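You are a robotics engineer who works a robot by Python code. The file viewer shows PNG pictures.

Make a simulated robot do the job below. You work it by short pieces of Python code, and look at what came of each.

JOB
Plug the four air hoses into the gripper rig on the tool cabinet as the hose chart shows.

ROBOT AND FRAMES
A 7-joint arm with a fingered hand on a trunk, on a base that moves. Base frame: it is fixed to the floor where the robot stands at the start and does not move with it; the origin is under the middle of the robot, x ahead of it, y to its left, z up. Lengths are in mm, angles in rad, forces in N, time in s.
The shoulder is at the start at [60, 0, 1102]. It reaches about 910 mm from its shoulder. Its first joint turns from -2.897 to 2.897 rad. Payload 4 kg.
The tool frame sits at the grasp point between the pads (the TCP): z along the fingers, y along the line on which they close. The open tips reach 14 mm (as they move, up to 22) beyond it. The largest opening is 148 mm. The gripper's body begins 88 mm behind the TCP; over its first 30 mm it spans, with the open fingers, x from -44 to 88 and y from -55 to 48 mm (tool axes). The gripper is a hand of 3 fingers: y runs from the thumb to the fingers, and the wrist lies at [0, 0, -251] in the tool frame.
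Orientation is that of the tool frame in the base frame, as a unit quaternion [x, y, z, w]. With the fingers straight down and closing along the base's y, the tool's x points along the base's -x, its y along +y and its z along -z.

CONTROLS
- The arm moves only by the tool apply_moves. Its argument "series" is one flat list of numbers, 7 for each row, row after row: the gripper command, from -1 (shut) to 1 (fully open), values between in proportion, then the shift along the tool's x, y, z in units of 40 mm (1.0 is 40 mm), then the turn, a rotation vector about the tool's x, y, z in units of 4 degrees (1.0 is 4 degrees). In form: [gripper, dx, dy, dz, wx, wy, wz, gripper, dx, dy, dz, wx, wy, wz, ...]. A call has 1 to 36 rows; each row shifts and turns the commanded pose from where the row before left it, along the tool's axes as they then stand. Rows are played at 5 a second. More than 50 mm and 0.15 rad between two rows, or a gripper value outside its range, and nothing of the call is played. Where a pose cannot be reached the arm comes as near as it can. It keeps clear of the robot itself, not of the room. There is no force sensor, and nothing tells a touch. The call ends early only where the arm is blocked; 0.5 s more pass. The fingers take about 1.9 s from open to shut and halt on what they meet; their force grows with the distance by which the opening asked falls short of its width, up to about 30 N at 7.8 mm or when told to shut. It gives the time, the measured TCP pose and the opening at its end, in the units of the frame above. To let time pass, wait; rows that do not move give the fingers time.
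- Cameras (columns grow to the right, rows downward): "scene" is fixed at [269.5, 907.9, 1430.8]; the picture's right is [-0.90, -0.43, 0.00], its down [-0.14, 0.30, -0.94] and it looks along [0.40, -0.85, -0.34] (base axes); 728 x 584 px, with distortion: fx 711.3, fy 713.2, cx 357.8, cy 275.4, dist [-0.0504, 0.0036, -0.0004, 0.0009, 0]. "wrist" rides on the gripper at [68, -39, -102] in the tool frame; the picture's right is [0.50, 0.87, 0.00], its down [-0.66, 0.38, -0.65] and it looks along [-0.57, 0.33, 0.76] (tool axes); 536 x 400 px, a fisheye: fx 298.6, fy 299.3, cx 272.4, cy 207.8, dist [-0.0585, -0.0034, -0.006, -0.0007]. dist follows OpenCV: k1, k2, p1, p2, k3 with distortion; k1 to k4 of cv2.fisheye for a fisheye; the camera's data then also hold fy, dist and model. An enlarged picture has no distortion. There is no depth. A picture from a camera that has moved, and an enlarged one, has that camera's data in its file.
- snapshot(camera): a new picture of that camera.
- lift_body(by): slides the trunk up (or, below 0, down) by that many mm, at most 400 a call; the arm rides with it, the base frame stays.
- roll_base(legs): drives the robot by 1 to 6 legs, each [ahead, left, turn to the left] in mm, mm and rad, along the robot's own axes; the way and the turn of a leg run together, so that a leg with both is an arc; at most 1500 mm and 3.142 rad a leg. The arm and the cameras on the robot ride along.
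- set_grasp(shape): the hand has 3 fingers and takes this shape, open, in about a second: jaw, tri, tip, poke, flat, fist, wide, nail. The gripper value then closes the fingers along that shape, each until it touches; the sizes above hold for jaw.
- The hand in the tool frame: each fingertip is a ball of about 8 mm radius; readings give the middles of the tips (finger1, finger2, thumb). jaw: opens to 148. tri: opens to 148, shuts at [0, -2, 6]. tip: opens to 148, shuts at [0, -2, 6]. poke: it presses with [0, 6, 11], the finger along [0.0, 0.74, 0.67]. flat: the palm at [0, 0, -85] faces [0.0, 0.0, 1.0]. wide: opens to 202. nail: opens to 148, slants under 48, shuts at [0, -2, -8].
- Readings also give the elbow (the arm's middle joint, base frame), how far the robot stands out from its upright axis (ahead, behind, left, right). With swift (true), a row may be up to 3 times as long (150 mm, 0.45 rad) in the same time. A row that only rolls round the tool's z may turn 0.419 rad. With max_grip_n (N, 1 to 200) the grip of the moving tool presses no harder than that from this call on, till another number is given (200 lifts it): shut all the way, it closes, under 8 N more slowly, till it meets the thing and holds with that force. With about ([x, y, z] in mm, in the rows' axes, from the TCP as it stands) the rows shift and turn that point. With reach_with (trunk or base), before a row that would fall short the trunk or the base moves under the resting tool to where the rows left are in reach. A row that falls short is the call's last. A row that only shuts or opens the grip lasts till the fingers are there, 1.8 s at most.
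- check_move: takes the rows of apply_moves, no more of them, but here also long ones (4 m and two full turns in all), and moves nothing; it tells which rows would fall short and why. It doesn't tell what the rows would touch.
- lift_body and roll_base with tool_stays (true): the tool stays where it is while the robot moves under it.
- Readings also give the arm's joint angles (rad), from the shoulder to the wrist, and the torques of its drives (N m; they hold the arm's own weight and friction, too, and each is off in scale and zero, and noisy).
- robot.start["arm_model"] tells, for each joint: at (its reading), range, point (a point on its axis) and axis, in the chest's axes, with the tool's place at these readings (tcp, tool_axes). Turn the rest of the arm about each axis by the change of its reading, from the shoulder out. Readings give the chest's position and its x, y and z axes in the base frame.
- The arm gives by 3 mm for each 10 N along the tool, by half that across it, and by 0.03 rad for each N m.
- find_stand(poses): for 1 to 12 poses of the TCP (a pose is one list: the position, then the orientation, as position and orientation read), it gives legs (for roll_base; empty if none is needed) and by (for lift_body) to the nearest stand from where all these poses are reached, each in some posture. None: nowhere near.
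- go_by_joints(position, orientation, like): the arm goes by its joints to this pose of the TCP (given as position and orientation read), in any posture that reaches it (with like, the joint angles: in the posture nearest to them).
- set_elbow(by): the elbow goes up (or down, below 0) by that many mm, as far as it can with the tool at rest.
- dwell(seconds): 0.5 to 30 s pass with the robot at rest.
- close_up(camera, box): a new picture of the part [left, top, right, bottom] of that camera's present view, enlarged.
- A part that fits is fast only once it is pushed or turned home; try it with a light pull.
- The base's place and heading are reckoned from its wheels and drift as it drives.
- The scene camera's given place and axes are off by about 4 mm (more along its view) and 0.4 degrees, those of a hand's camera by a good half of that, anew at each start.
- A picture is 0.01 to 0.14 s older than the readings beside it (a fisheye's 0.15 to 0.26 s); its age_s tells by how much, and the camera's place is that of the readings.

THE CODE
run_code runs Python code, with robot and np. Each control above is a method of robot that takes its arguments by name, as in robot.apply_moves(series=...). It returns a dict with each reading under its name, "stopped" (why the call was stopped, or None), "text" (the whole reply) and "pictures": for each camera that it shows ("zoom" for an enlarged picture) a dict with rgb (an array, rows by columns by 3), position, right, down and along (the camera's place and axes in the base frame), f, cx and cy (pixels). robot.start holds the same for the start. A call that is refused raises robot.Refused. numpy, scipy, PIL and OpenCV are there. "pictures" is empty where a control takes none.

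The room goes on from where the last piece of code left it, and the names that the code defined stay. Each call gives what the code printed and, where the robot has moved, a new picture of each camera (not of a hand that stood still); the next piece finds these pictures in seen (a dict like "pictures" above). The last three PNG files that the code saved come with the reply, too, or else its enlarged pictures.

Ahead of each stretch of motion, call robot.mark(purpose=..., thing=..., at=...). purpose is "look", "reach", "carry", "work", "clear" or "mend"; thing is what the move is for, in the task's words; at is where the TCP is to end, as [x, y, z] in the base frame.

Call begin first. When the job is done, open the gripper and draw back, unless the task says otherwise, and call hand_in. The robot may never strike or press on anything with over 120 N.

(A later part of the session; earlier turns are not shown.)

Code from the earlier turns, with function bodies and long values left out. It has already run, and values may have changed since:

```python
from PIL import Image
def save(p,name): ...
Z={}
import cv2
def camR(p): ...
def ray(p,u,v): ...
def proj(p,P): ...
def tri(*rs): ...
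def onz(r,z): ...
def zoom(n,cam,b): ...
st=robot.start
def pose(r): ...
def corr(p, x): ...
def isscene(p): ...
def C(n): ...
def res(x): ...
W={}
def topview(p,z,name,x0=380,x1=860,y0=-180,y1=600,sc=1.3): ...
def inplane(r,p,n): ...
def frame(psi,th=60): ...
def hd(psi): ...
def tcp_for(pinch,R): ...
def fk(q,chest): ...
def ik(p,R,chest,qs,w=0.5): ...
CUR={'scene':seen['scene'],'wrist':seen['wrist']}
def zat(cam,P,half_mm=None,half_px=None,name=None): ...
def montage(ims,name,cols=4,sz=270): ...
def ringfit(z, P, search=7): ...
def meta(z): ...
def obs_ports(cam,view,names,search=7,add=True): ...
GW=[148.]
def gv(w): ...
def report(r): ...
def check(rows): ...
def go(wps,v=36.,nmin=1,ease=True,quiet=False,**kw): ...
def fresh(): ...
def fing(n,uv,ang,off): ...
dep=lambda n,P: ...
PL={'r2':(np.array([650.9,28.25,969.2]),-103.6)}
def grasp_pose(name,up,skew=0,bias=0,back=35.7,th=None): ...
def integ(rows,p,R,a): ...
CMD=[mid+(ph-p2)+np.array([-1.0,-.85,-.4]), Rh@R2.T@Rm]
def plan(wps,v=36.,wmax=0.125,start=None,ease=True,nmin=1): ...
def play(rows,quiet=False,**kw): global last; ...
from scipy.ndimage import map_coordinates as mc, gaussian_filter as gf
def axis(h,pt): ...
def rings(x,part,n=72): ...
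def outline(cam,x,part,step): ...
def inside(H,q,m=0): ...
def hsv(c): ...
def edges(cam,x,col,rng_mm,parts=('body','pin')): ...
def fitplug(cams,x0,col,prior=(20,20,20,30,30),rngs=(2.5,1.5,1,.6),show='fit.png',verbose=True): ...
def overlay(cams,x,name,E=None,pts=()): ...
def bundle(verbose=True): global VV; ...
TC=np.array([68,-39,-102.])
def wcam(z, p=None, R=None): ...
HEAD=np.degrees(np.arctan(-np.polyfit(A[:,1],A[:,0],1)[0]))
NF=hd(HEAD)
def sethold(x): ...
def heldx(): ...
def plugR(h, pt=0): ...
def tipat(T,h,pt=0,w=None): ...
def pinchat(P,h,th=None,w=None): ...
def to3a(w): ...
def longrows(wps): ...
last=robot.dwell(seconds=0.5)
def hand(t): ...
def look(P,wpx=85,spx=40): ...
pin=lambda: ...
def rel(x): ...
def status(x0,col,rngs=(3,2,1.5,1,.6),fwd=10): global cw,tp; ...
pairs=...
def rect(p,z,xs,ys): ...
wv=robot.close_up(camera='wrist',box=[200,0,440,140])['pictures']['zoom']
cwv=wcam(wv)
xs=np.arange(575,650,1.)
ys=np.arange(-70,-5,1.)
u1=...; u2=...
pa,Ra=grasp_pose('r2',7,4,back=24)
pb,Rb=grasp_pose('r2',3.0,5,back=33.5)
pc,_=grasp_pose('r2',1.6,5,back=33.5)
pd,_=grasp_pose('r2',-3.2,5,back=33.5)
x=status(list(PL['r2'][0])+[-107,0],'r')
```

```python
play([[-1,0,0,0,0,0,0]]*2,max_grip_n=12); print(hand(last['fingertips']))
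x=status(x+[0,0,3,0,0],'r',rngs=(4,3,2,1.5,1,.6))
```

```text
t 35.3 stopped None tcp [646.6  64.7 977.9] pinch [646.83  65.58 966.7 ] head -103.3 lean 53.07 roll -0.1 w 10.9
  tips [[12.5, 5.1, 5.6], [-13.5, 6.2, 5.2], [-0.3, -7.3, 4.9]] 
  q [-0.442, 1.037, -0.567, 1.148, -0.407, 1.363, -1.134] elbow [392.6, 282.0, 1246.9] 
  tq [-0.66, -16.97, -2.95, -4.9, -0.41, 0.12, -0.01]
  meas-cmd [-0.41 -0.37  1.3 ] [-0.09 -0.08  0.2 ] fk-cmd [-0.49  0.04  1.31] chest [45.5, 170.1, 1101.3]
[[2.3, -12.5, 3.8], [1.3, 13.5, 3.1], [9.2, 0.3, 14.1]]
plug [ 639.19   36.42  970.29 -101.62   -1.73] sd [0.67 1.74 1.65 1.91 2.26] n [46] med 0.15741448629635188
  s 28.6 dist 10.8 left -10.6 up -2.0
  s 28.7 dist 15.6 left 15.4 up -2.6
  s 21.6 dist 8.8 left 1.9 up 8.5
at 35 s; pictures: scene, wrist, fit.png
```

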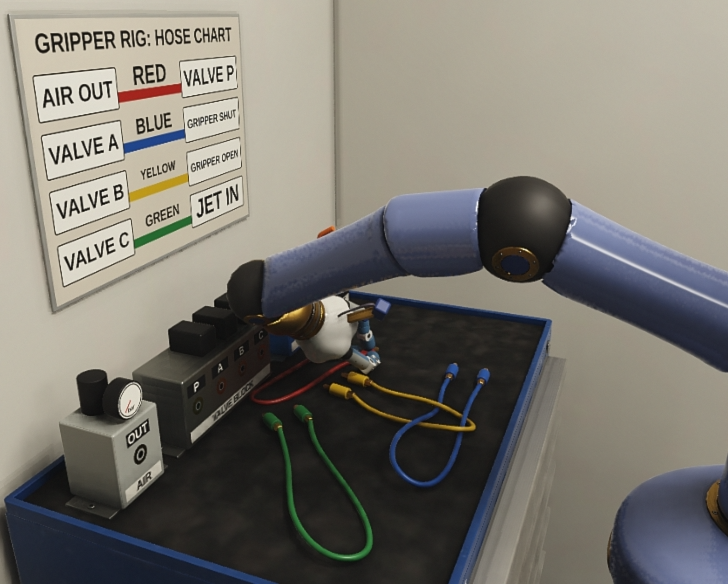

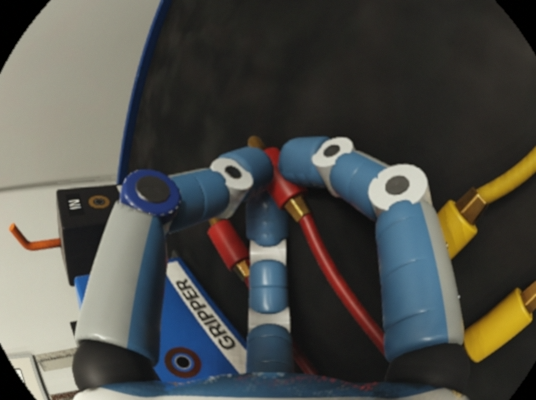

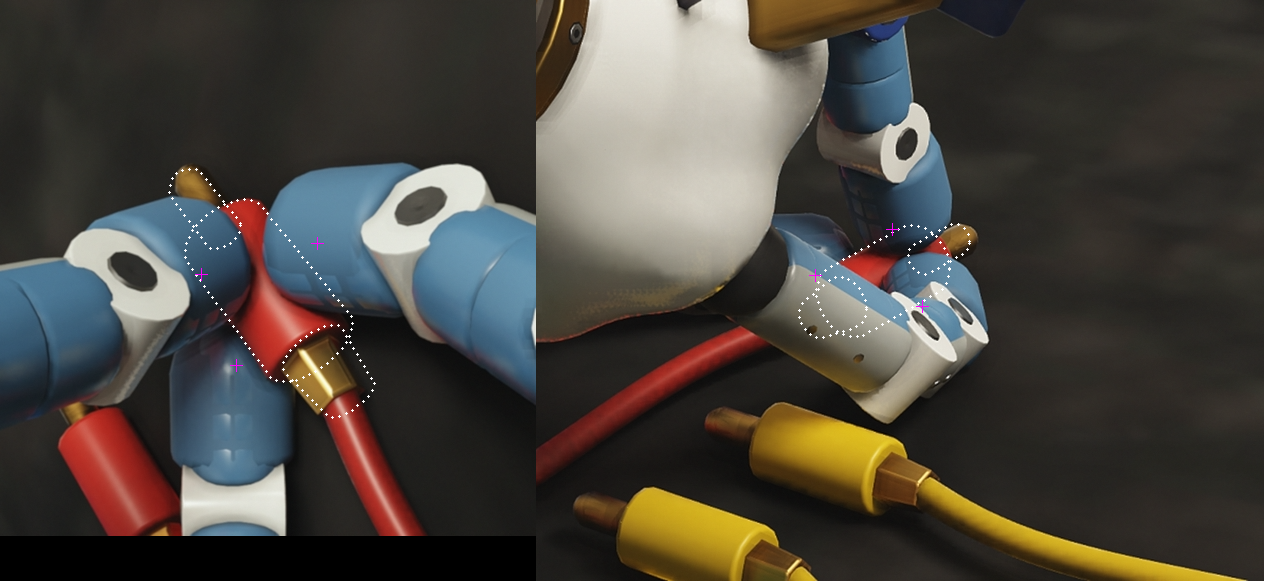

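```python
def circle():
    h=np.array(hand(last['fingertips'])); A=2*(h[1:,1:]-h[0,1:]); b=(h[1:,1:]**2).sum(1)-(h[0,1:]**2).sum(); c=np.linalg.solve(A,b)
    print('hand',h.tolist(),'centre',c,'radius',np.linalg.norm(h[0,1:]-c).round(1),'gamma',np.degrees(np.arctan2(h[:2,2]-c[1],np.abs(h[:2,1]-c[0]))).round(0)); return c
circle(); sethold(np.array([637.3,35.1,966.5,-104.5,0]))
go([(CMD[0]+[0,0,16],CMD[1],0)],v=6,ease=False); circle()
x=status(heldx(),'r'); print(heldx())
```

```text
hand [[2.3, -12.5, 3.8], [1.3, 13.5, 3.1], [9.2, 0.3, 14.1]] centre [0.43 0.84] radius 13.3 gamma [13. 10.]
held tip [  2.45 -10.84  31.16] axis [ 0.02 -0.6   0.8 ]
t 36.3 stopped None tcp [645.8  64.7 995.1] pinch [646.03  65.58 983.9 ] head -103.3 lean 53.07 roll -0.1 w 9.1
  tips [[10.9, 4.4, 4.3], [-11.7, 3.7, 4.5], [0.0, -3.0, 3.0]] 
  q [-0.443, 1.007, -0.571, 1.145, -0.414, 1.384, -1.154] elbow [384.7, 283.7, 1256.4] 
  tq [0.05, -17.13, -3.67, -5.12, -0.83, 0.52, -0.02]
  meas-cmd [-1.21 -0.37  2.5 ] [-0.09 -0.08  0.2 ] fk-cmd [-0.8  -0.23  3.31] chest [45.6, 170.2, 1101.3]
hand [[1.7, -10.9, 5.1], [2.3, 11.7, 5.5], [5.1, -0.0, 11.8]] centre [ 0.52 -1.26] radius 13.1 gamma [29. 31.]
plug [ 640.64   35.43  984.28 -101.47    4.91] sd [0.61 1.14 1.32 1.63 2.42] n [42] med 0.1142540702118549
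  s 29.6 dist 11.6 left -10.6 up 4.7
  s 28.2 dist 13.0 left 12.0 up 5.1
  s 25.3 dist 11.1 left 0.2 up 11.1
[ 637.3   35.1  982.5 -104.5    0. ]
at 36 s; pictures: scene, wrist, fit.png
```

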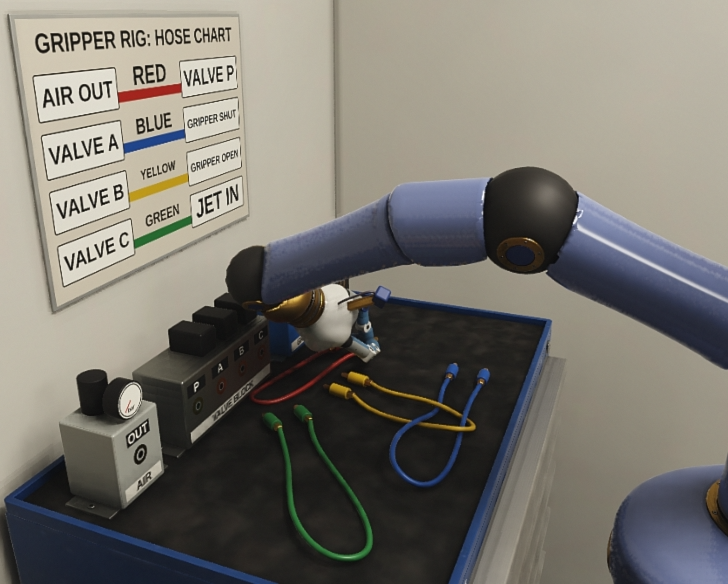

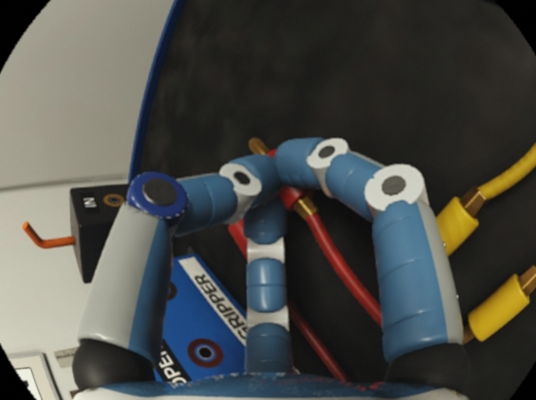

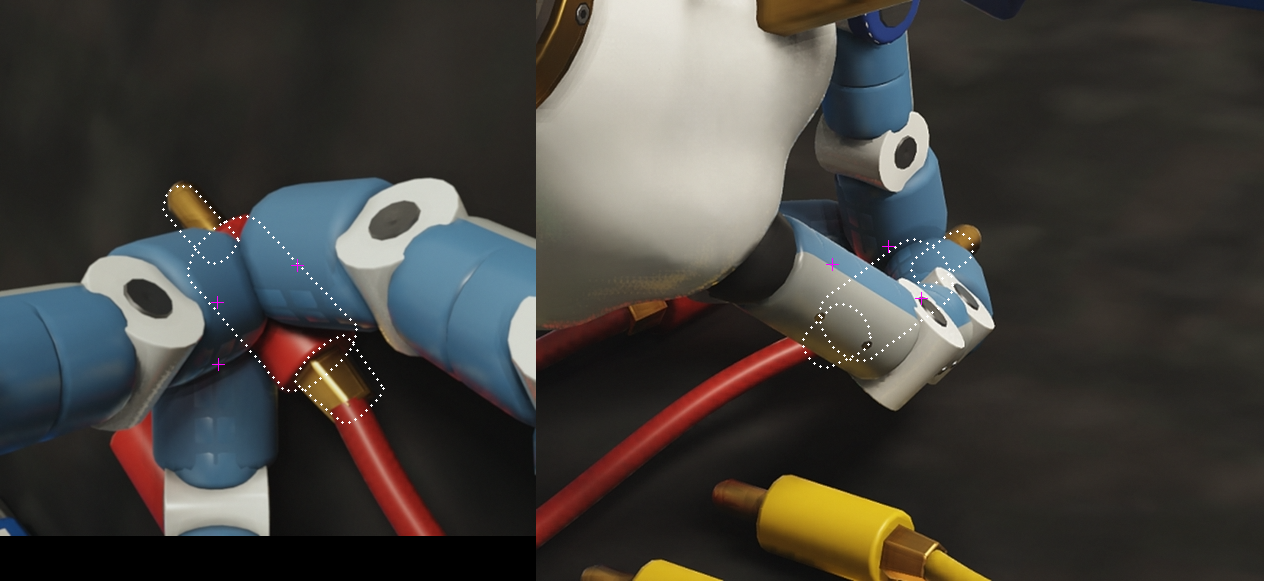

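```python
go([(CMD[0]+[0,0,-13.5],CMD[1],0)],v=7,ease=False,quiet=True)
play([[gv(21),0,0,0,0,0,0]],quiet=True)
go([(CMD[0]+[0,0,-3.6]-4*hd(-103.5),CMD[1],18)],v=3,ease=False); print(hand(last['fingertips']),pin())
x=status([638,35,967,-104,0],'r')
```

```text
t 39.0 stopped None tcp [648.7  67.7 977.3] pinch [648.95  68.57 966.1 ] head -103.26 lean 53.11 roll -0.2 w 17.5
  tips [[15.2, 5.5, 5.0], [-14.7, 6.5, 6.3], [-0.2, -16.4, 6.4]] 
  q [-0.442, 1.04, -0.56, 1.136, -0.408, 1.372, -1.129] elbow [389.3, 286.1, 1243.9] 
  tq [-0.88, -16.53, -2.26, -3.95, -0.03, 0.03, 0.05]
  meas-cmd [ 0.75 -1.26  1.8 ] [-0.15 -0.17  0.24] fk-cmd [0.27 0.14 2.46] chest [45.4, 170.1, 1101.4]
[[1.6, -15.2, 3.8], [2.0, 14.7, 2.2], [15.9, 0.2, 20.4]] [648.16  69.86 964.3 ]
plug [ 638.1    37.51  967.27 -106.14   -1.03] sd [0.51 0.98 0.96 1.01 1.08] n [65] med 0.07041855010585074
  s 31.6 dist 14.4 left -14.4 up 0.3
  s 32.5 dist 15.5 left 15.5 up -1.3
  s 18.3 dist 17.2 left 1.6 up 17.1
at 39 s; pictures: scene, wrist, fit.png
```

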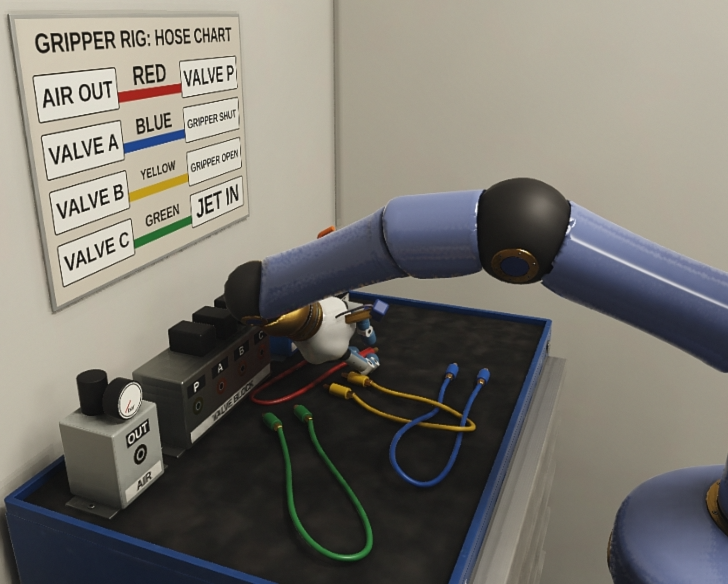

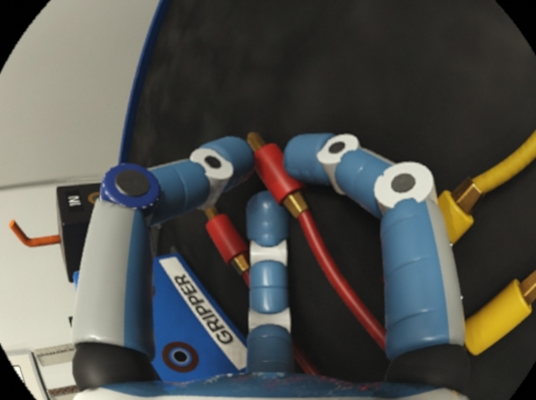

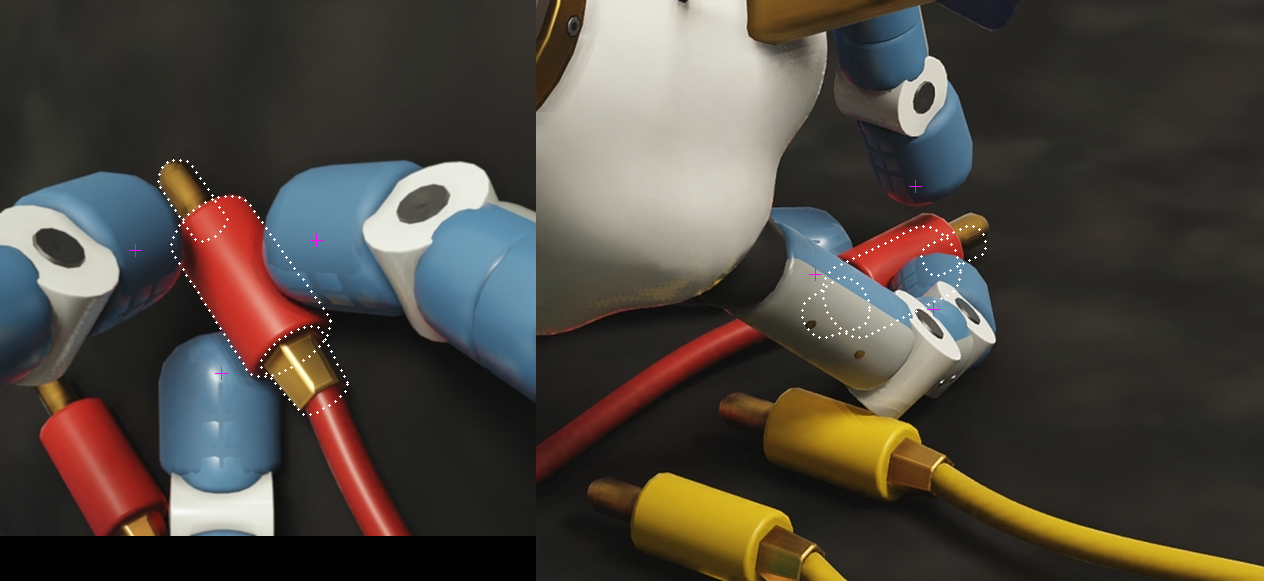

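```python
play([[gv(11.5),0,0,0,0,0,0]]*3,max_grip_n=5); circle()
last=robot.dwell(seconds=1); report(last); circle()
x=status(x+[0,0,1,0,0],'r')
```

```text
t 40.3 stopped None tcp [647.2  68.4 975.7] pinch [647.43  69.27 964.5 ] head -103.31 lean 53.12 roll -0.1 w 15.5
  tips [[13.2, 5.3, 4.8], [-13.9, 4.8, 4.7], [0.1, -11.4, 3.8]] 
  q [-0.442, 1.042, -0.56, 1.138, -0.407, 1.37, -1.129] elbow [389.3, 286.1, 1243.9] 
  tq [-0.21, -17.4, -3.51, -4.72, -0.72, 0.42, 0.02]
  meas-cmd [-0.75 -0.56  0.2 ] [-0.14 -0.07  0.19] fk-cmd [-0.22 -0.09  0.82] chest [45.6, 170.1, 1101.3]
hand [[1.6, -13.2, 4.1], [1.8, 13.9, 4.5], [10.8, -0.1, 18.0]] centre [0.35 4.46] radius 13.6 gamma [-2.  0.]
t 41.3 stopped None tcp [647.2  68.4 975.7] pinch [647.43  69.27 964.5 ] head -103.31 lean 53.12 roll -0.1 w 15.5
  tips [[13.2, 5.3, 4.8], [-13.9, 4.8, 4.7], [0.1, -11.4, 3.8]] 
  q [-0.442, 1.042, -0.56, 1.138, -0.407, 1.37, -1.129] elbow [389.3, 286.1, 1243.9] 
  tq [-0.4, -17.56, -3.32, -4.76, -0.71, 0.37, 0.0]
hand [[1.6, -13.2, 4.1], [1.8, 13.9, 4.5], [10.8, -0.1, 18.0]] centre [0.35 4.46] radius 13.6 gamma [-2.  0.]
plug [ 637.86   36.71  968.45 -106.04   -0.96] sd [0.51 1.27 1.21 1.09 1.16] n [52] med 0.07941997789100759
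  s 32.5 dist 12.4 left -12.4 up -0.6
  s 33.5 dist 14.7 left 14.7 up -0.2
  s 24.1 dist 13.5 left 1.1 up 13.5
at 41 s; pictures: scene, wrist, fit.png
```

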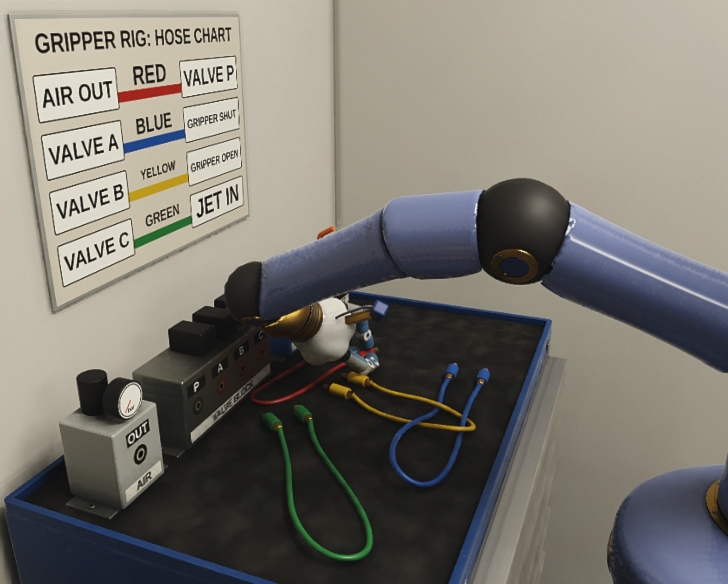

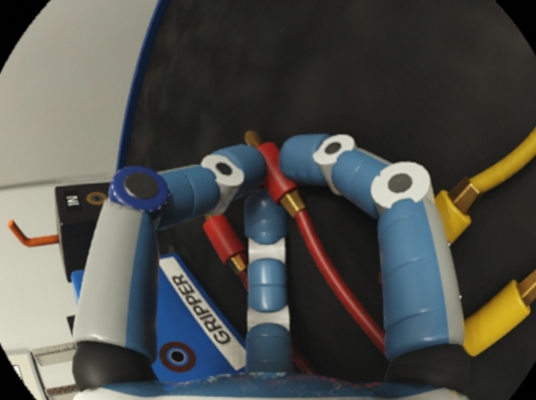

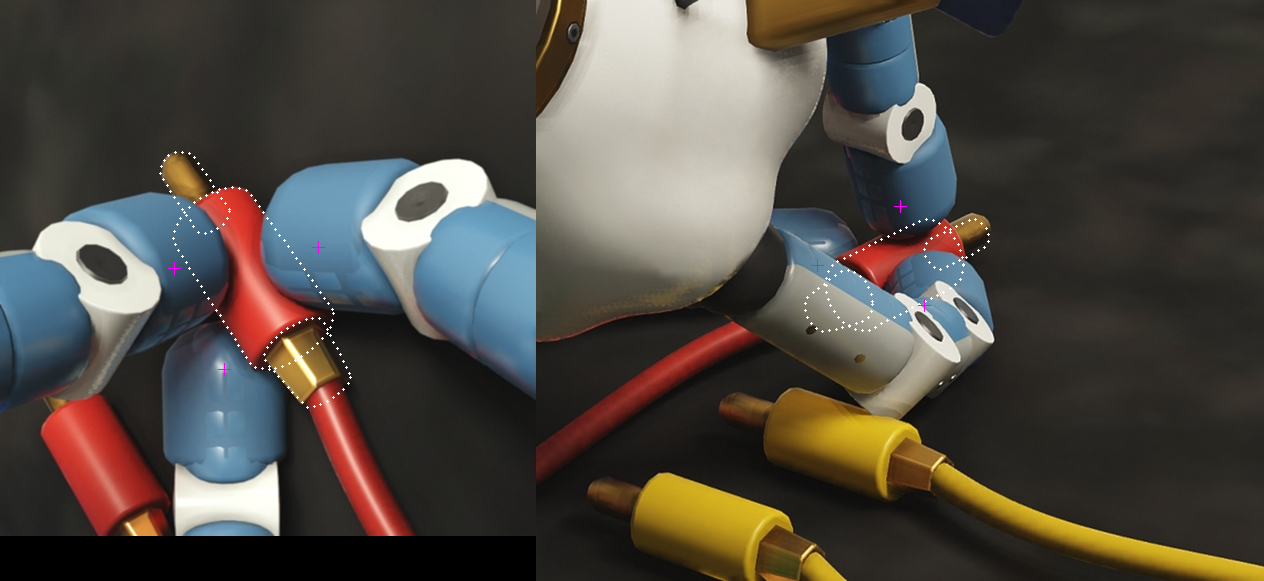

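```python
sethold(x)
robot.mark(purpose='carry',thing='red hose plug to AIR OUT',at=[float(v) for v in tipat(W['OUT']-14*NF,HEAD)[0]])
go([(CMD[0]+[0,0,35],CMD[1],11.5)],v=10); circle()
x=status(heldx(),'r'); print(heldx())
```

```text
held tip [  2.28 -14.66  31.17] axis [ 0.04 -0.59  0.81]
t 42.8 stopped None tcp [ 648.6   69.3 1010.6] pinch [648.83  70.17 999.4 ] head -103.31 lean 53.12 roll -0.1 w 15.5
  tips [[13.2, 5.3, 4.8], [-13.9, 4.8, 4.7], [0.1, -11.4, 3.8]] 
  q [-0.443, 0.988, -0.565, 1.124, -0.422, 1.419, -1.169] elbow [382.9, 280.8, 1262.6] 
  tq [-0.19, -17.35, -3.67, -5.44, -0.93, 0.54, -0.01]
  meas-cmd [0.65 0.34 0.1 ] [-0.14 -0.07  0.19] fk-cmd [-0.94  0.48  0.86] chest [45.7, 170.2, 1101.3]
hand [[1.6, -13.2, 4.1], [1.8, 13.9, 4.5], [10.8, -0.1, 18.0]] centre [0.35 4.46] radius 13.6 gamma [-2.  0.]
plug [ 638.29   35.15 1004.4  -107.29    5.53] sd [0.6  1.67 1.55 1.18 1.33] n [59] med 0.07567604010346597
  s 33.6 dist 14.1 left -14.0 up 2.2
  s 35.1 dist 13.4 left 13.1 up 2.8
  s 23.9 dist 15.3 left -0.3 up 15.2
[ 637.86   36.71 1003.45 -106.04   -0.96]
at 43 s; pictures: scene, wrist, fit.png
```

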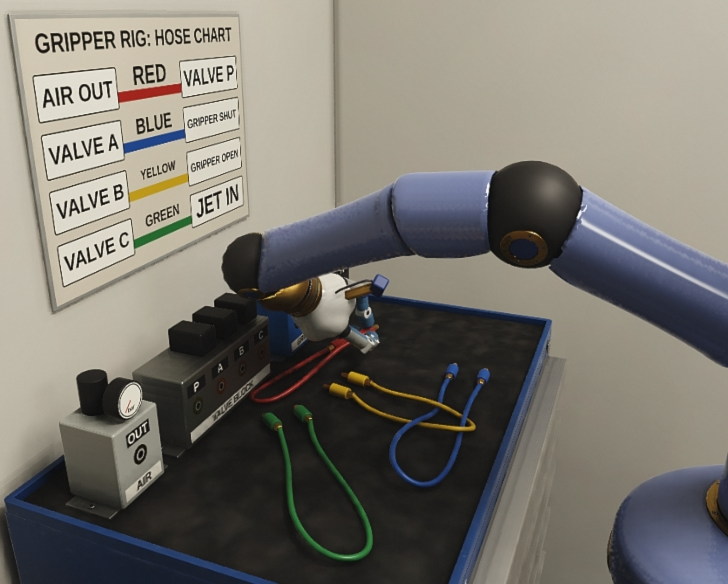

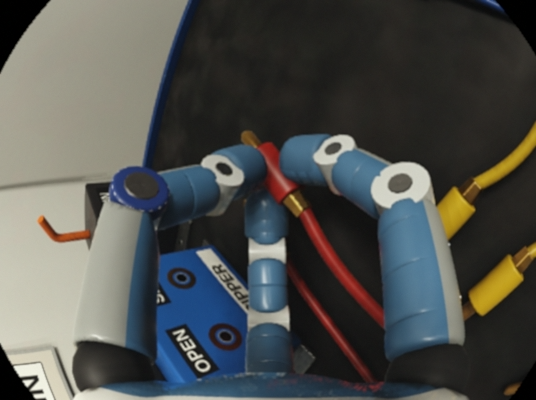

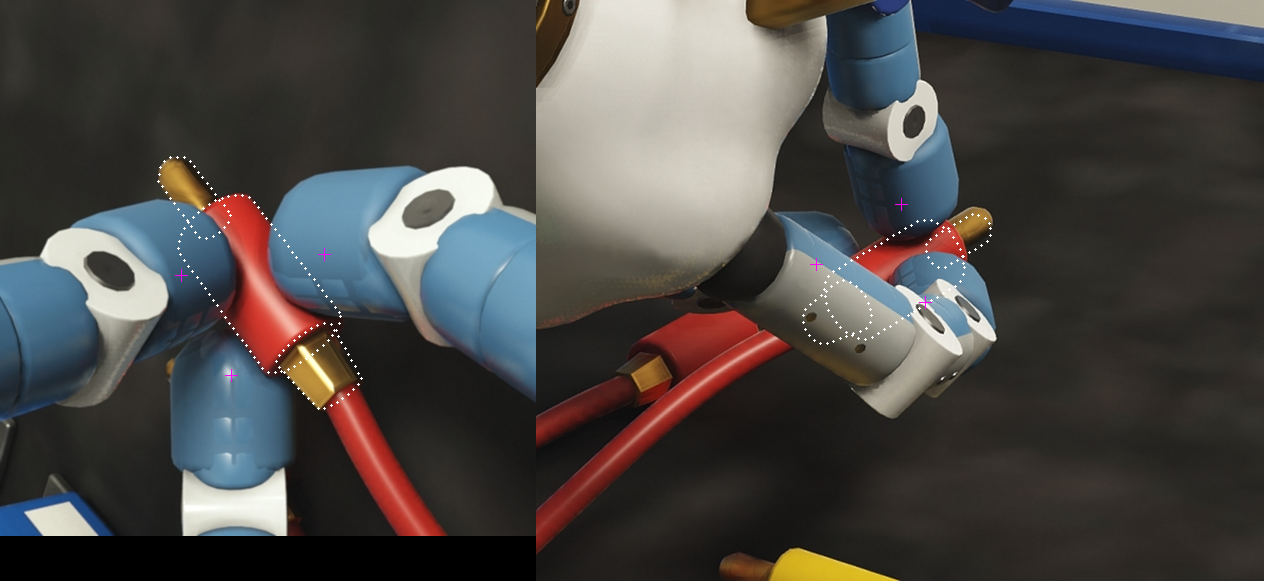

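```python
sethold(x)
rows,path=plan([pinchat([645,130,1055],-85),pinchat([637,265,1070],-47)],v=26,wmax=0.1); print(len(rows)); play(rows); circle()
x=status(heldx(),'r'); print(heldx())
```

```text
held tip [  1.49 -16.27  31.72] axis [ 0.07 -0.67  0.74]
12
t 46.0 stopped None tcp [ 636.6  265.5 1083. ] pinch [ 635.98  266.19 1071.8 ] head -46.99 lean 52.99 roll -0.06 w 12.5
  tips [[12.4, 7.0, 5.6], [-11.3, 7.2, 5.2], [0.2, -12.8, 5.6]] 
  q [-0.944, 0.485, -0.515, 1.747, -0.881, 0.915, -1.269] elbow [227.9, 309.4, 1384.9] 
  tq [-0.48, -12.0, -2.24, -5.72, -0.73, 0.34, 0.03]
  meas-cmd [-1.03  1.18  1.8 ] [ 0.05 -0.03  0.01] fk-cmd [-1.26  0.33  3.04] chest [46.6, 170.6, 1101.1]
hand [[1.2, -12.4, 2.2], [0.7, 11.3, 2.3], [13.1, -0.2, 18.1]] centre [-0.56  5.75] radius 12.4 gamma [-17. -16.]
plug [ 659.72  236.91 1074.52  -50.08    5.93] sd [ 5.66  5.74  5.86 13.74 15.33] n [2] med 0.0588955400173082
  s 34.3 dist 11.8 left -11.7 up 1.3
  s 36.0 dist 12.0 left 11.9 up 1.5
  s 21.5 dist 15.9 left 1.1 up 15.8
[ 660.49  237.62 1075.1   -50.79    5.53]
at 46 s; pictures: scene, wrist, fit.png
```

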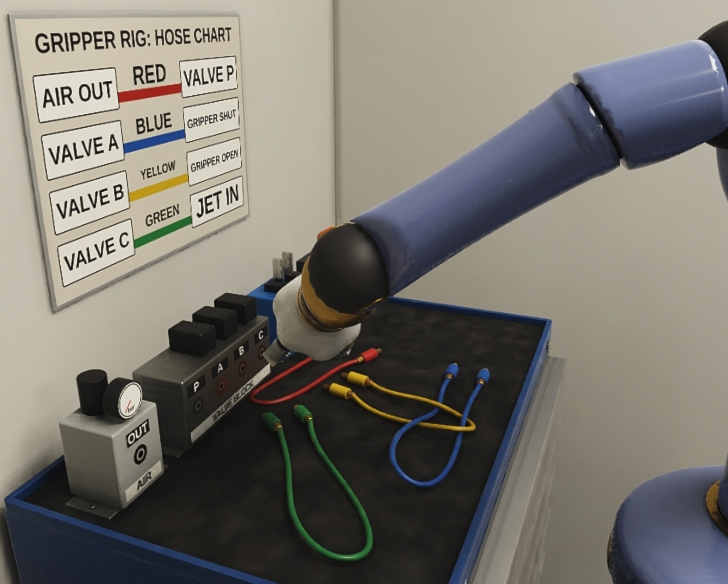

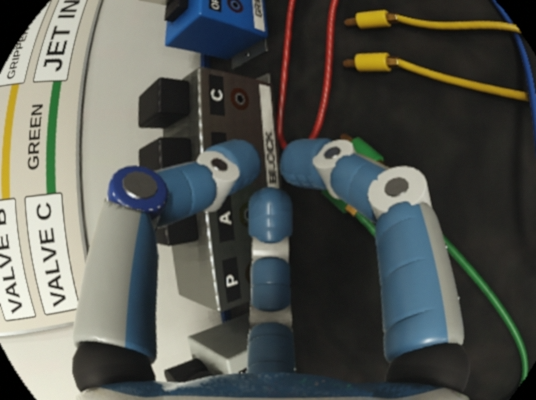

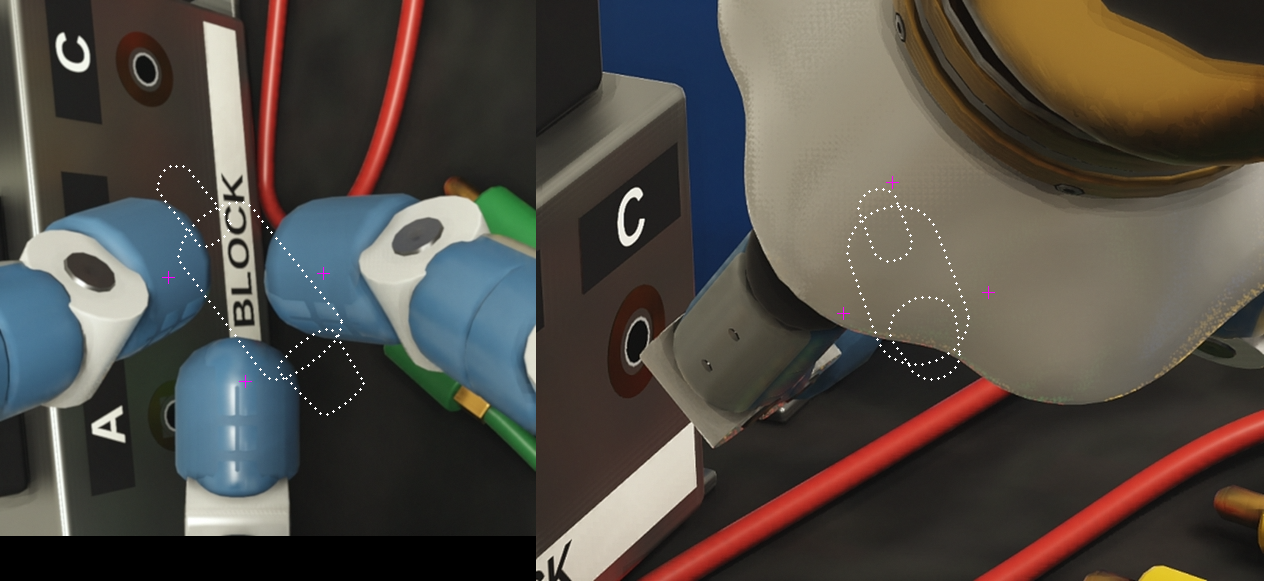

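```python
zoom('a2','scene',[220,300,440,460])
zat('scene',[636,55,969],half_px=30,name='sr')
x=fitplug([C('sr')],[629.25,37.6,969.3,-110,0],'r',prior=(10,10,.2,20,1),rngs=(4,3,2,1,.6))
a=np.asarray(Z['a2']['rgb']).astype(np.uint8)
old=np.asarray(st['pictures']['scene']['rgb']).astype(np.uint8); new=np.asarray(CUR['scene']['rgb']).astype(np.uint8)
cmp=np.vstack([cv2.resize(i[325:425,235:400],None,fx=5,fy=5,interpolation=cv2.INTER_CUBIC) for i in (old,new)]); Image.fromarray(cmp).save('cmp.png')
```

```text
plug [ 632.7    36.65  969.3  -108.12   -0.7 ] sd [0.41 0.9  0.4  0.93 0.74] n [79] med 0.06575549832422281
at 46 s; pictures: a2.png, fit.png, cmp.png
```

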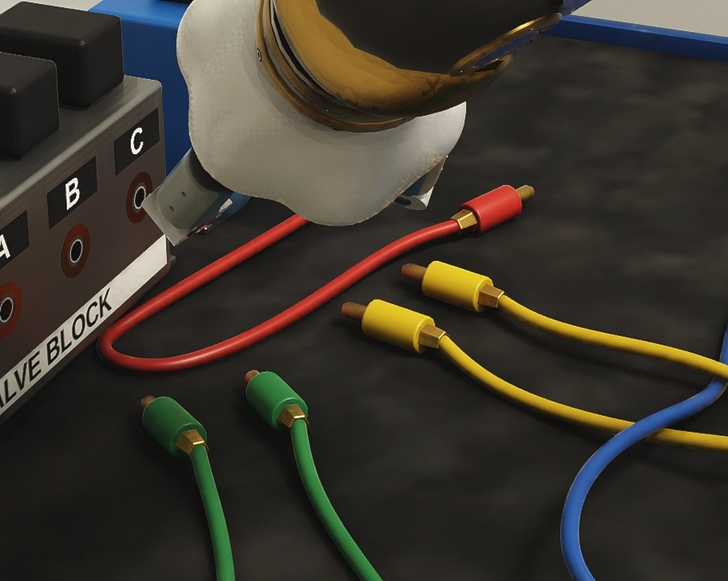

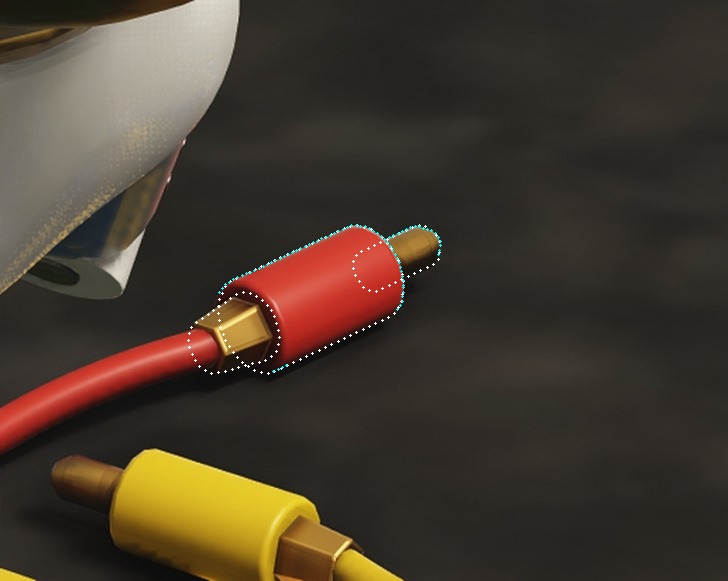

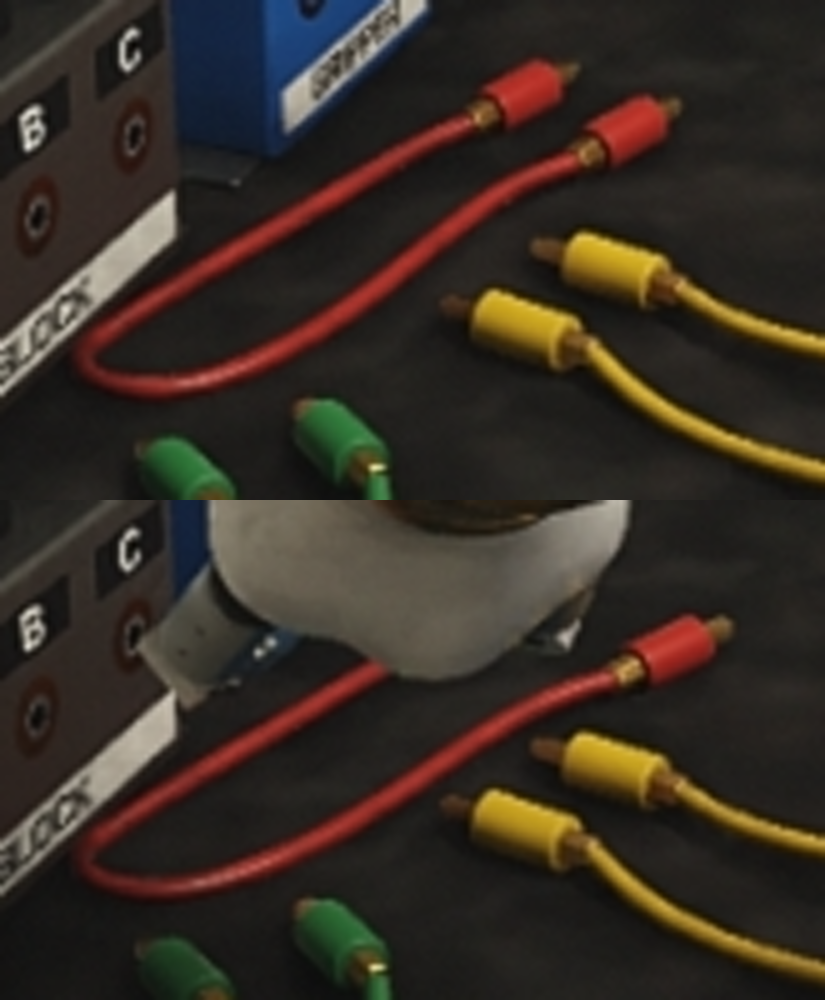

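```python
PL['r2']=(np.array([632.7,36.65,969.3]),-108.1)
robot.mark(purpose='mend',thing='red hose plug',at=[float(v) for v in grasp_pose('r2',0)[0]])
last=robot.set_grasp(shape='nail'); report(last); GW[0]=148.
pa,Ra=grasp_pose('r2',75,4,back=34)
go([pinchat([640,170,1075],-75,w=60),(pa,Ra,26)],v=30)
last=robot.dwell(seconds=0.5); report(last); print(hand(last['fingertips']))
look(pin()+[0,10,8],wpx=110,spx=45); overlay([wcam(Z['pr']),C('sr')],None,'fit.png',pts=CMD[0]+np.array(last['fingertips'])@CMD[1].T)
```

```text
t 46.9 stopped None tcp [ 636.8  265.1 1083.1] pinch [ 636.19  265.76 1071.9 ] head -46.97 lean 53.13 roll 0.0 w 139.5
  tips [[67.5, 39.0, 8.6], [-69.0, 40.2, 6.7], [-0.5, -77.3, 7.0]] 
  q [-0.944, 0.487, -0.515, 1.745, -0.88, 0.915, -1.269] elbow [228.7, 312.8, 1382.4] 
  tq [-0.37, -12.18, -2.05, -5.56, -0.63, 0.3, 0.0]
t 49.5 stopped None tcp [ 641.8   68.4 1056.5] pinch [ 642.     69.33 1045.3 ] head -104.07 lean 52.89 roll 0.18 w 27.7
  tips [[18.2, 11.3, -8.3], [-18.1, 9.5, -7.7], [-0.6, -24.1, -7.9]] 
  q [-0.454, 0.927, -0.599, 1.101, -0.421, 1.485, -1.23] elbow [374.9, 277.5, 1277.5] 
  tq [-0.64, -17.32, -3.68, -5.03, -0.87, 0.29, 0.04]
  meas-cmd [-1.24  0.33  1.  ] [0.15 0.15 0.03] fk-cmd [-1.22  0.32  1.5 ] chest [45.9, 172.0, 1100.8]
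t 50.0 stopped None tcp [ 642.    68.4 1056.3] pinch [ 642.21   69.31 1045.1 ] head -104.03 lean 52.93 roll 0.08 w 26.5
  tips [[17.8, 10.3, -7.6], [-17.8, 11.5, -9.4], [0.0, -20.2, -7.9]] 
  q [-0.454, 0.927, -0.599, 1.103, -0.421, 1.484, -1.23] elbow [374.9, 277.5, 1277.5] 
  tq [-0.25, -16.62, -3.33, -5.42, -0.79, 0.34, 0.04]
[[-11.3, -17.8, 7.5], [-13.5, 17.8, 7.7], [6.8, -0.0, 32.1]]
at 50 s; pictures: scene, wrist, fit.png
```

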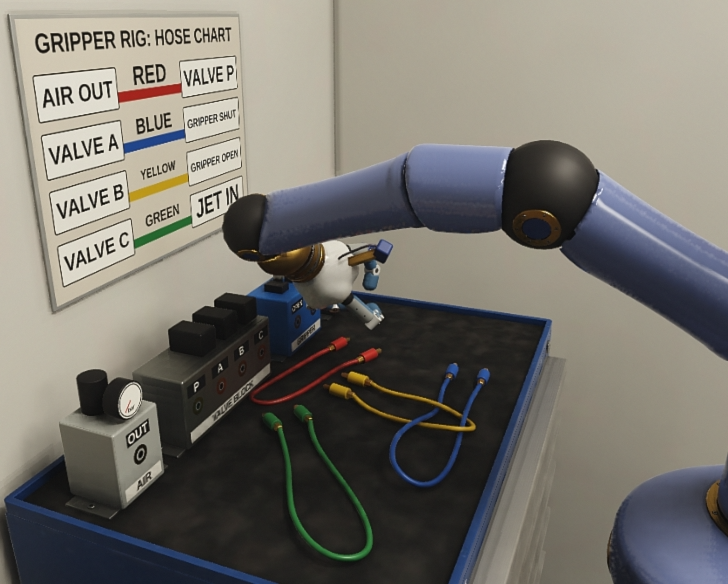

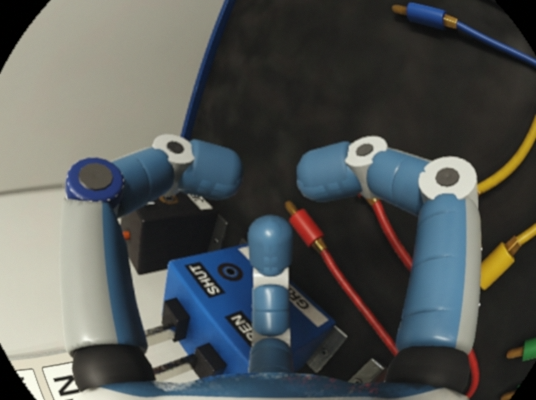

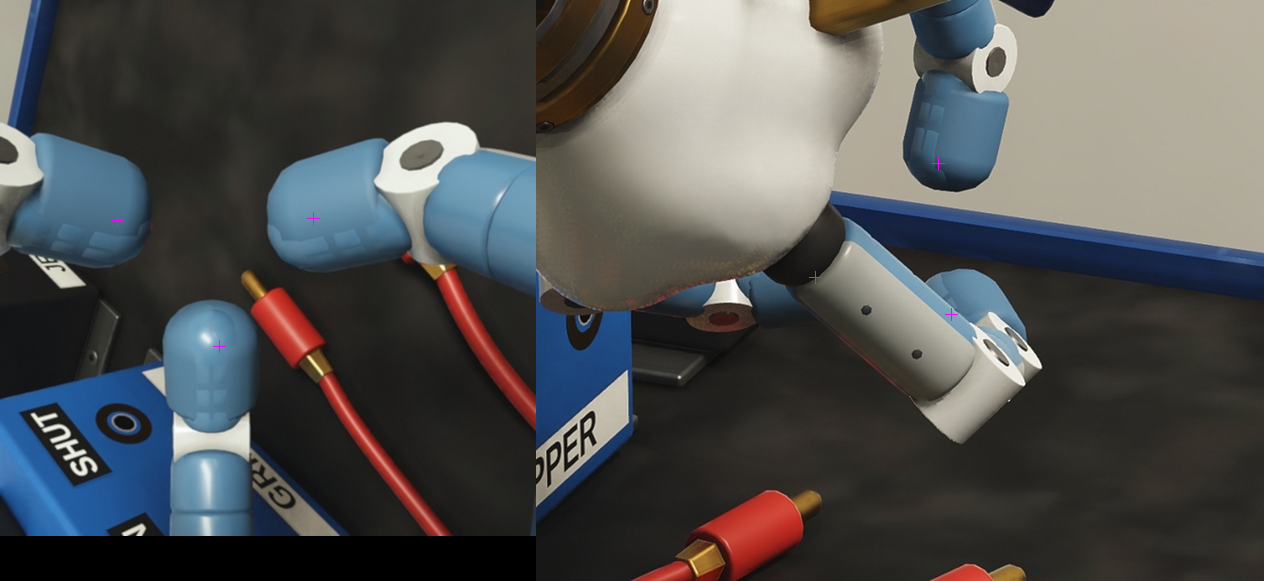

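```python
def vframe(h):
    x=-hd(h); z=np.array([0,0,-1.]); return np.column_stack([x,np.cross(z,x),z])
def vpose(name,ztcp,s=27,off=-6.0,w=38):
    T,h=PL[name]; R=vframe(h); P=T-s*hd(h); P=np.array([P[0],P[1],ztcp]); return (P-R@np.array([0,off,0]),R,w)
fin=vpose('r2',972)
robot.mark(purpose='mend',thing='red hose plug',at=[float(v) for v in vpose('r2',961)[0]])
rows,_=plan([vpose('r2',1020),fin],v=22); check(rows); play(rows)
last=robot.dwell(seconds=0.5); report(last); print(pose(last)[0]-CMD[0])
look(PL['r2'][0]-27*hd(-108)+[0,0,8],wpx=110,spx=45); cw=wcam(Z['pr'])
x=fitplug([cw],list(PL['r2'][0])+[-108,0],'r',show=None,prior=(3,3,3,8,8)); rel(x)
overlay([cw,C('sr')],x,'fit.png',pts=CMD[0]+np.array(last['fingertips'])@CMD[1].T)
```

```text
every row is in reach
fingertips at the last pose, as now bent (base frame): [[662.0, 75.0, 981.0], [651.0, 40.0, 982.0], [627.0, 68.0, 981.0]]
t 55.9 stopped None tcp [646.4  62.2 971.7] pinch [655.4   59.28 965.64] head 162.09 lean 0.41 roll -0.14 w 36.8
  tips [[22.8, 13.4, -8.3], [-22.5, 12.9, -7.9], [-0.2, -25.9, -7.7]] 
  q [-0.15, 0.78, -0.585, 1.323, 0.431, 1.169, -0.159] elbow [365.6, 190.7, 1321.8] 
  tq [-0.69, -16.5, -2.63, -5.22, 0.03, -0.02, 0.05]
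  meas-cmd [-0.39  1.75 -0.3 ] [-0.02  0.41  0.19] fk-cmd [-0.17  1.19  0.35] chest [45.9, 171.9, 1101.3]
t 56.4 stopped None tcp [646.4  62.3 972. ] pinch [655.41  59.37 965.96] head 162.09 lean 0.26 roll -0.12 w 36.8
  tips [[22.8, 13.4, -8.3], [-22.5, 12.9, -7.9], [-0.2, -25.9, -7.7]] 
  q [-0.15, 0.778, -0.585, 1.325, 0.431, 1.169, -0.159] elbow [365.6, 190.7, 1321.8] 
  tq [-0.32, -16.14, -2.67, -5.51, 0.02, 0.06, 0.02]
[-0.39  1.85  0.  ]
plug [ 631.4    37.1   968.94 -109.39   -1.68] sd [0.21 0.52 0.63 0.51 1.06] n [113] med 0.03341015871876632
  s 50.5 dist 22.0 left 19.6 up 9.9
  s 5.3 dist 22.9 left 20.2 up 10.8
  s 26.7 dist 21.6 left -19.1 up 10.0
at 56 s; pictures: scene, wrist, fit.png
```

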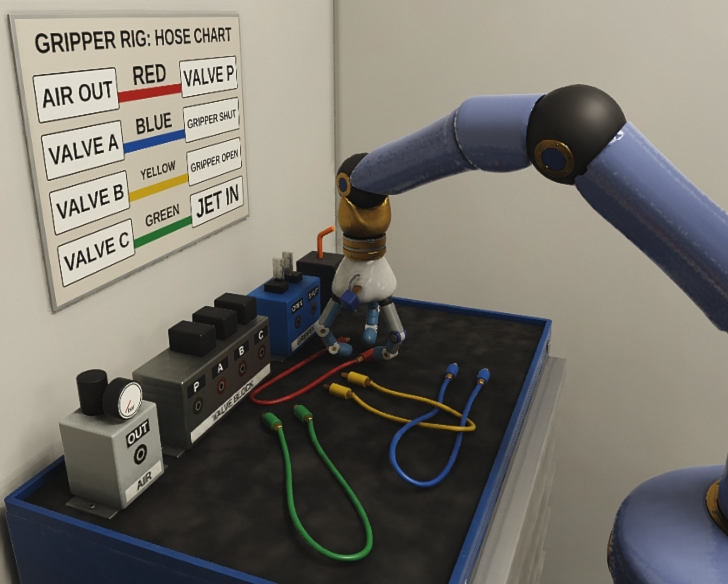

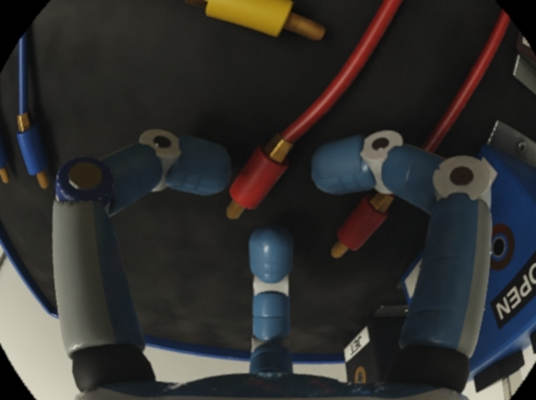

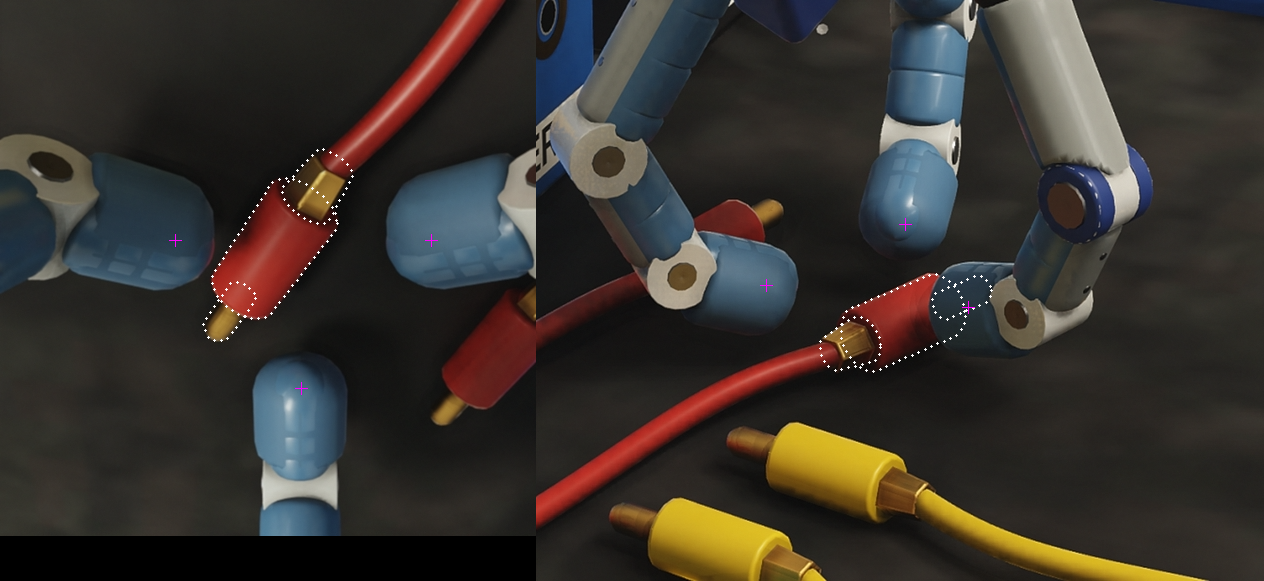

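```python
PL['r2']=(np.array([631.4,37.1,969.5]),-109.0)
go([vpose('r2',965.5,s=27.3)],v=4,ease=False)
go([vpose('r2',962.5,s=27.3)],v=4,ease=False)
```

```text
t 57.3 stopped None tcp [645.7  60.4 967.7] pinch [654.69  57.34 961.7 ] head 161.2 lean 0.0 roll 0.0 w 36.8
  tips [[22.8, 13.4, -8.3], [-22.5, 12.9, -7.9], [-0.2, -25.9, -7.7]] 
  q [-0.152, 0.778, -0.585, 1.342, 0.438, 1.148, -0.152] elbow [362.8, 189.1, 1320.5] 
  tq [0.18, -15.59, -2.52, -5.85, 0.07, 0.1, -0.03]
  meas-cmd [-0.26 -0.56  2.2 ] [-0.   0.   0.2] fk-cmd [-0.27  0.5   2.51] chest [45.9, 171.9, 1101.3]
t 57.7 stopped None tcp [645.8  60.7 965.2] pinch [654.79  57.64 959.2 ] head 161.2 lean 0.0 roll 0.0 w 36.8
  tips [[22.8, 13.4, -8.3], [-22.5, 12.9, -7.9], [-0.2, -25.9, -7.7]] 
  q [-0.15, 0.784, -0.581, 1.346, 0.44, 1.141, -0.154] elbow [364.9, 189.7, 1316.7] 
  tq [-0.17, -16.03, -2.74, -5.3, 0.0, -0.02, 0.01]
  meas-cmd [-0.16 -0.26  2.7 ] [-0.   0.   0.2] fk-cmd [-0.73  0.74  0.74] chest [46.0, 171.9, 1101.3]
at 58 s; pictures: scene, wrist
```

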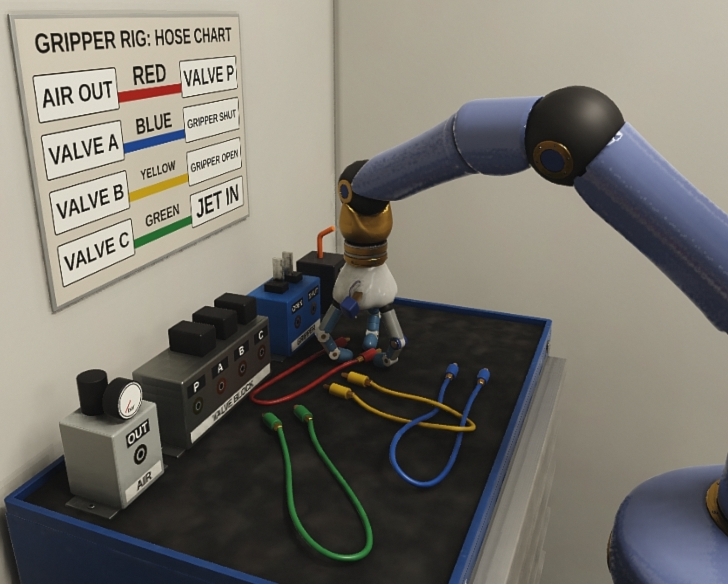

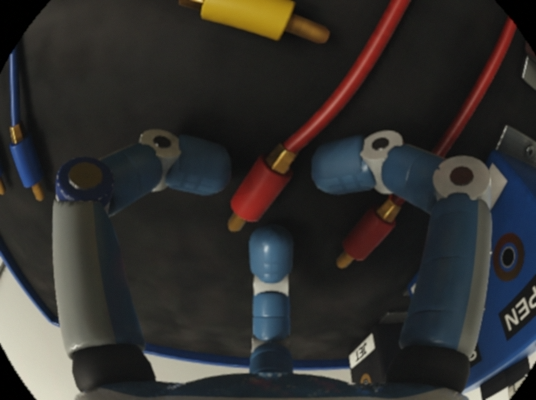

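```python
go([vpose('r2',959.5,s=27.3)],v=4,ease=False)
look(PL['r2'][0]-27*hd(-108)+[0,0,8],wpx=90,spx=35); cw=wcam(Z['pr'])
x=fitplug([cw],list(PL['r2'][0])+[-108,0],'r',show=None,prior=(3,3,3,8,8)); rel(x)
overlay([cw,C('sr')],x,'fit.png',pts=CMD[0]+np.array(last['fingertips'])@CMD[1].T)
```

```text
t 58.3 stopped None tcp [645.8  60.3 960.6] pinch [654.79  57.24 954.6 ] head 161.2 lean 0.0 roll 0.0 w 36.8
  tips [[22.8, 13.4, -8.3], [-22.5, 12.9, -7.9], [-0.2, -25.9, -7.7]] 
  q [-0.148, 0.787, -0.579, 1.349, 0.442, 1.134, -0.155] elbow [364.4, 188.9, 1317.4] 
  tq [-0.16, -16.04, -2.72, -5.27, 0.04, 0.0, 0.03]
  meas-cmd [-0.16 -0.66  1.1 ] [-0.   0.   0.2] fk-cmd [-0.57  0.1   1.08] chest [46.0, 171.9, 1101.3]
plug [ 631.28   37.55  967.64 -109.47   -1.29] sd [0.21 0.52 0.58 0.52 1.  ] n [117] med 0.037607944493791255
  s 49.9 dist 19.3 left 19.3 up -1.0
  s 4.6 dist 19.1 left 19.1 up -0.3
  s 26.5 dist 19.9 left -19.9 up -1.0
at 58 s; pictures: scene, wrist, fit.png
```

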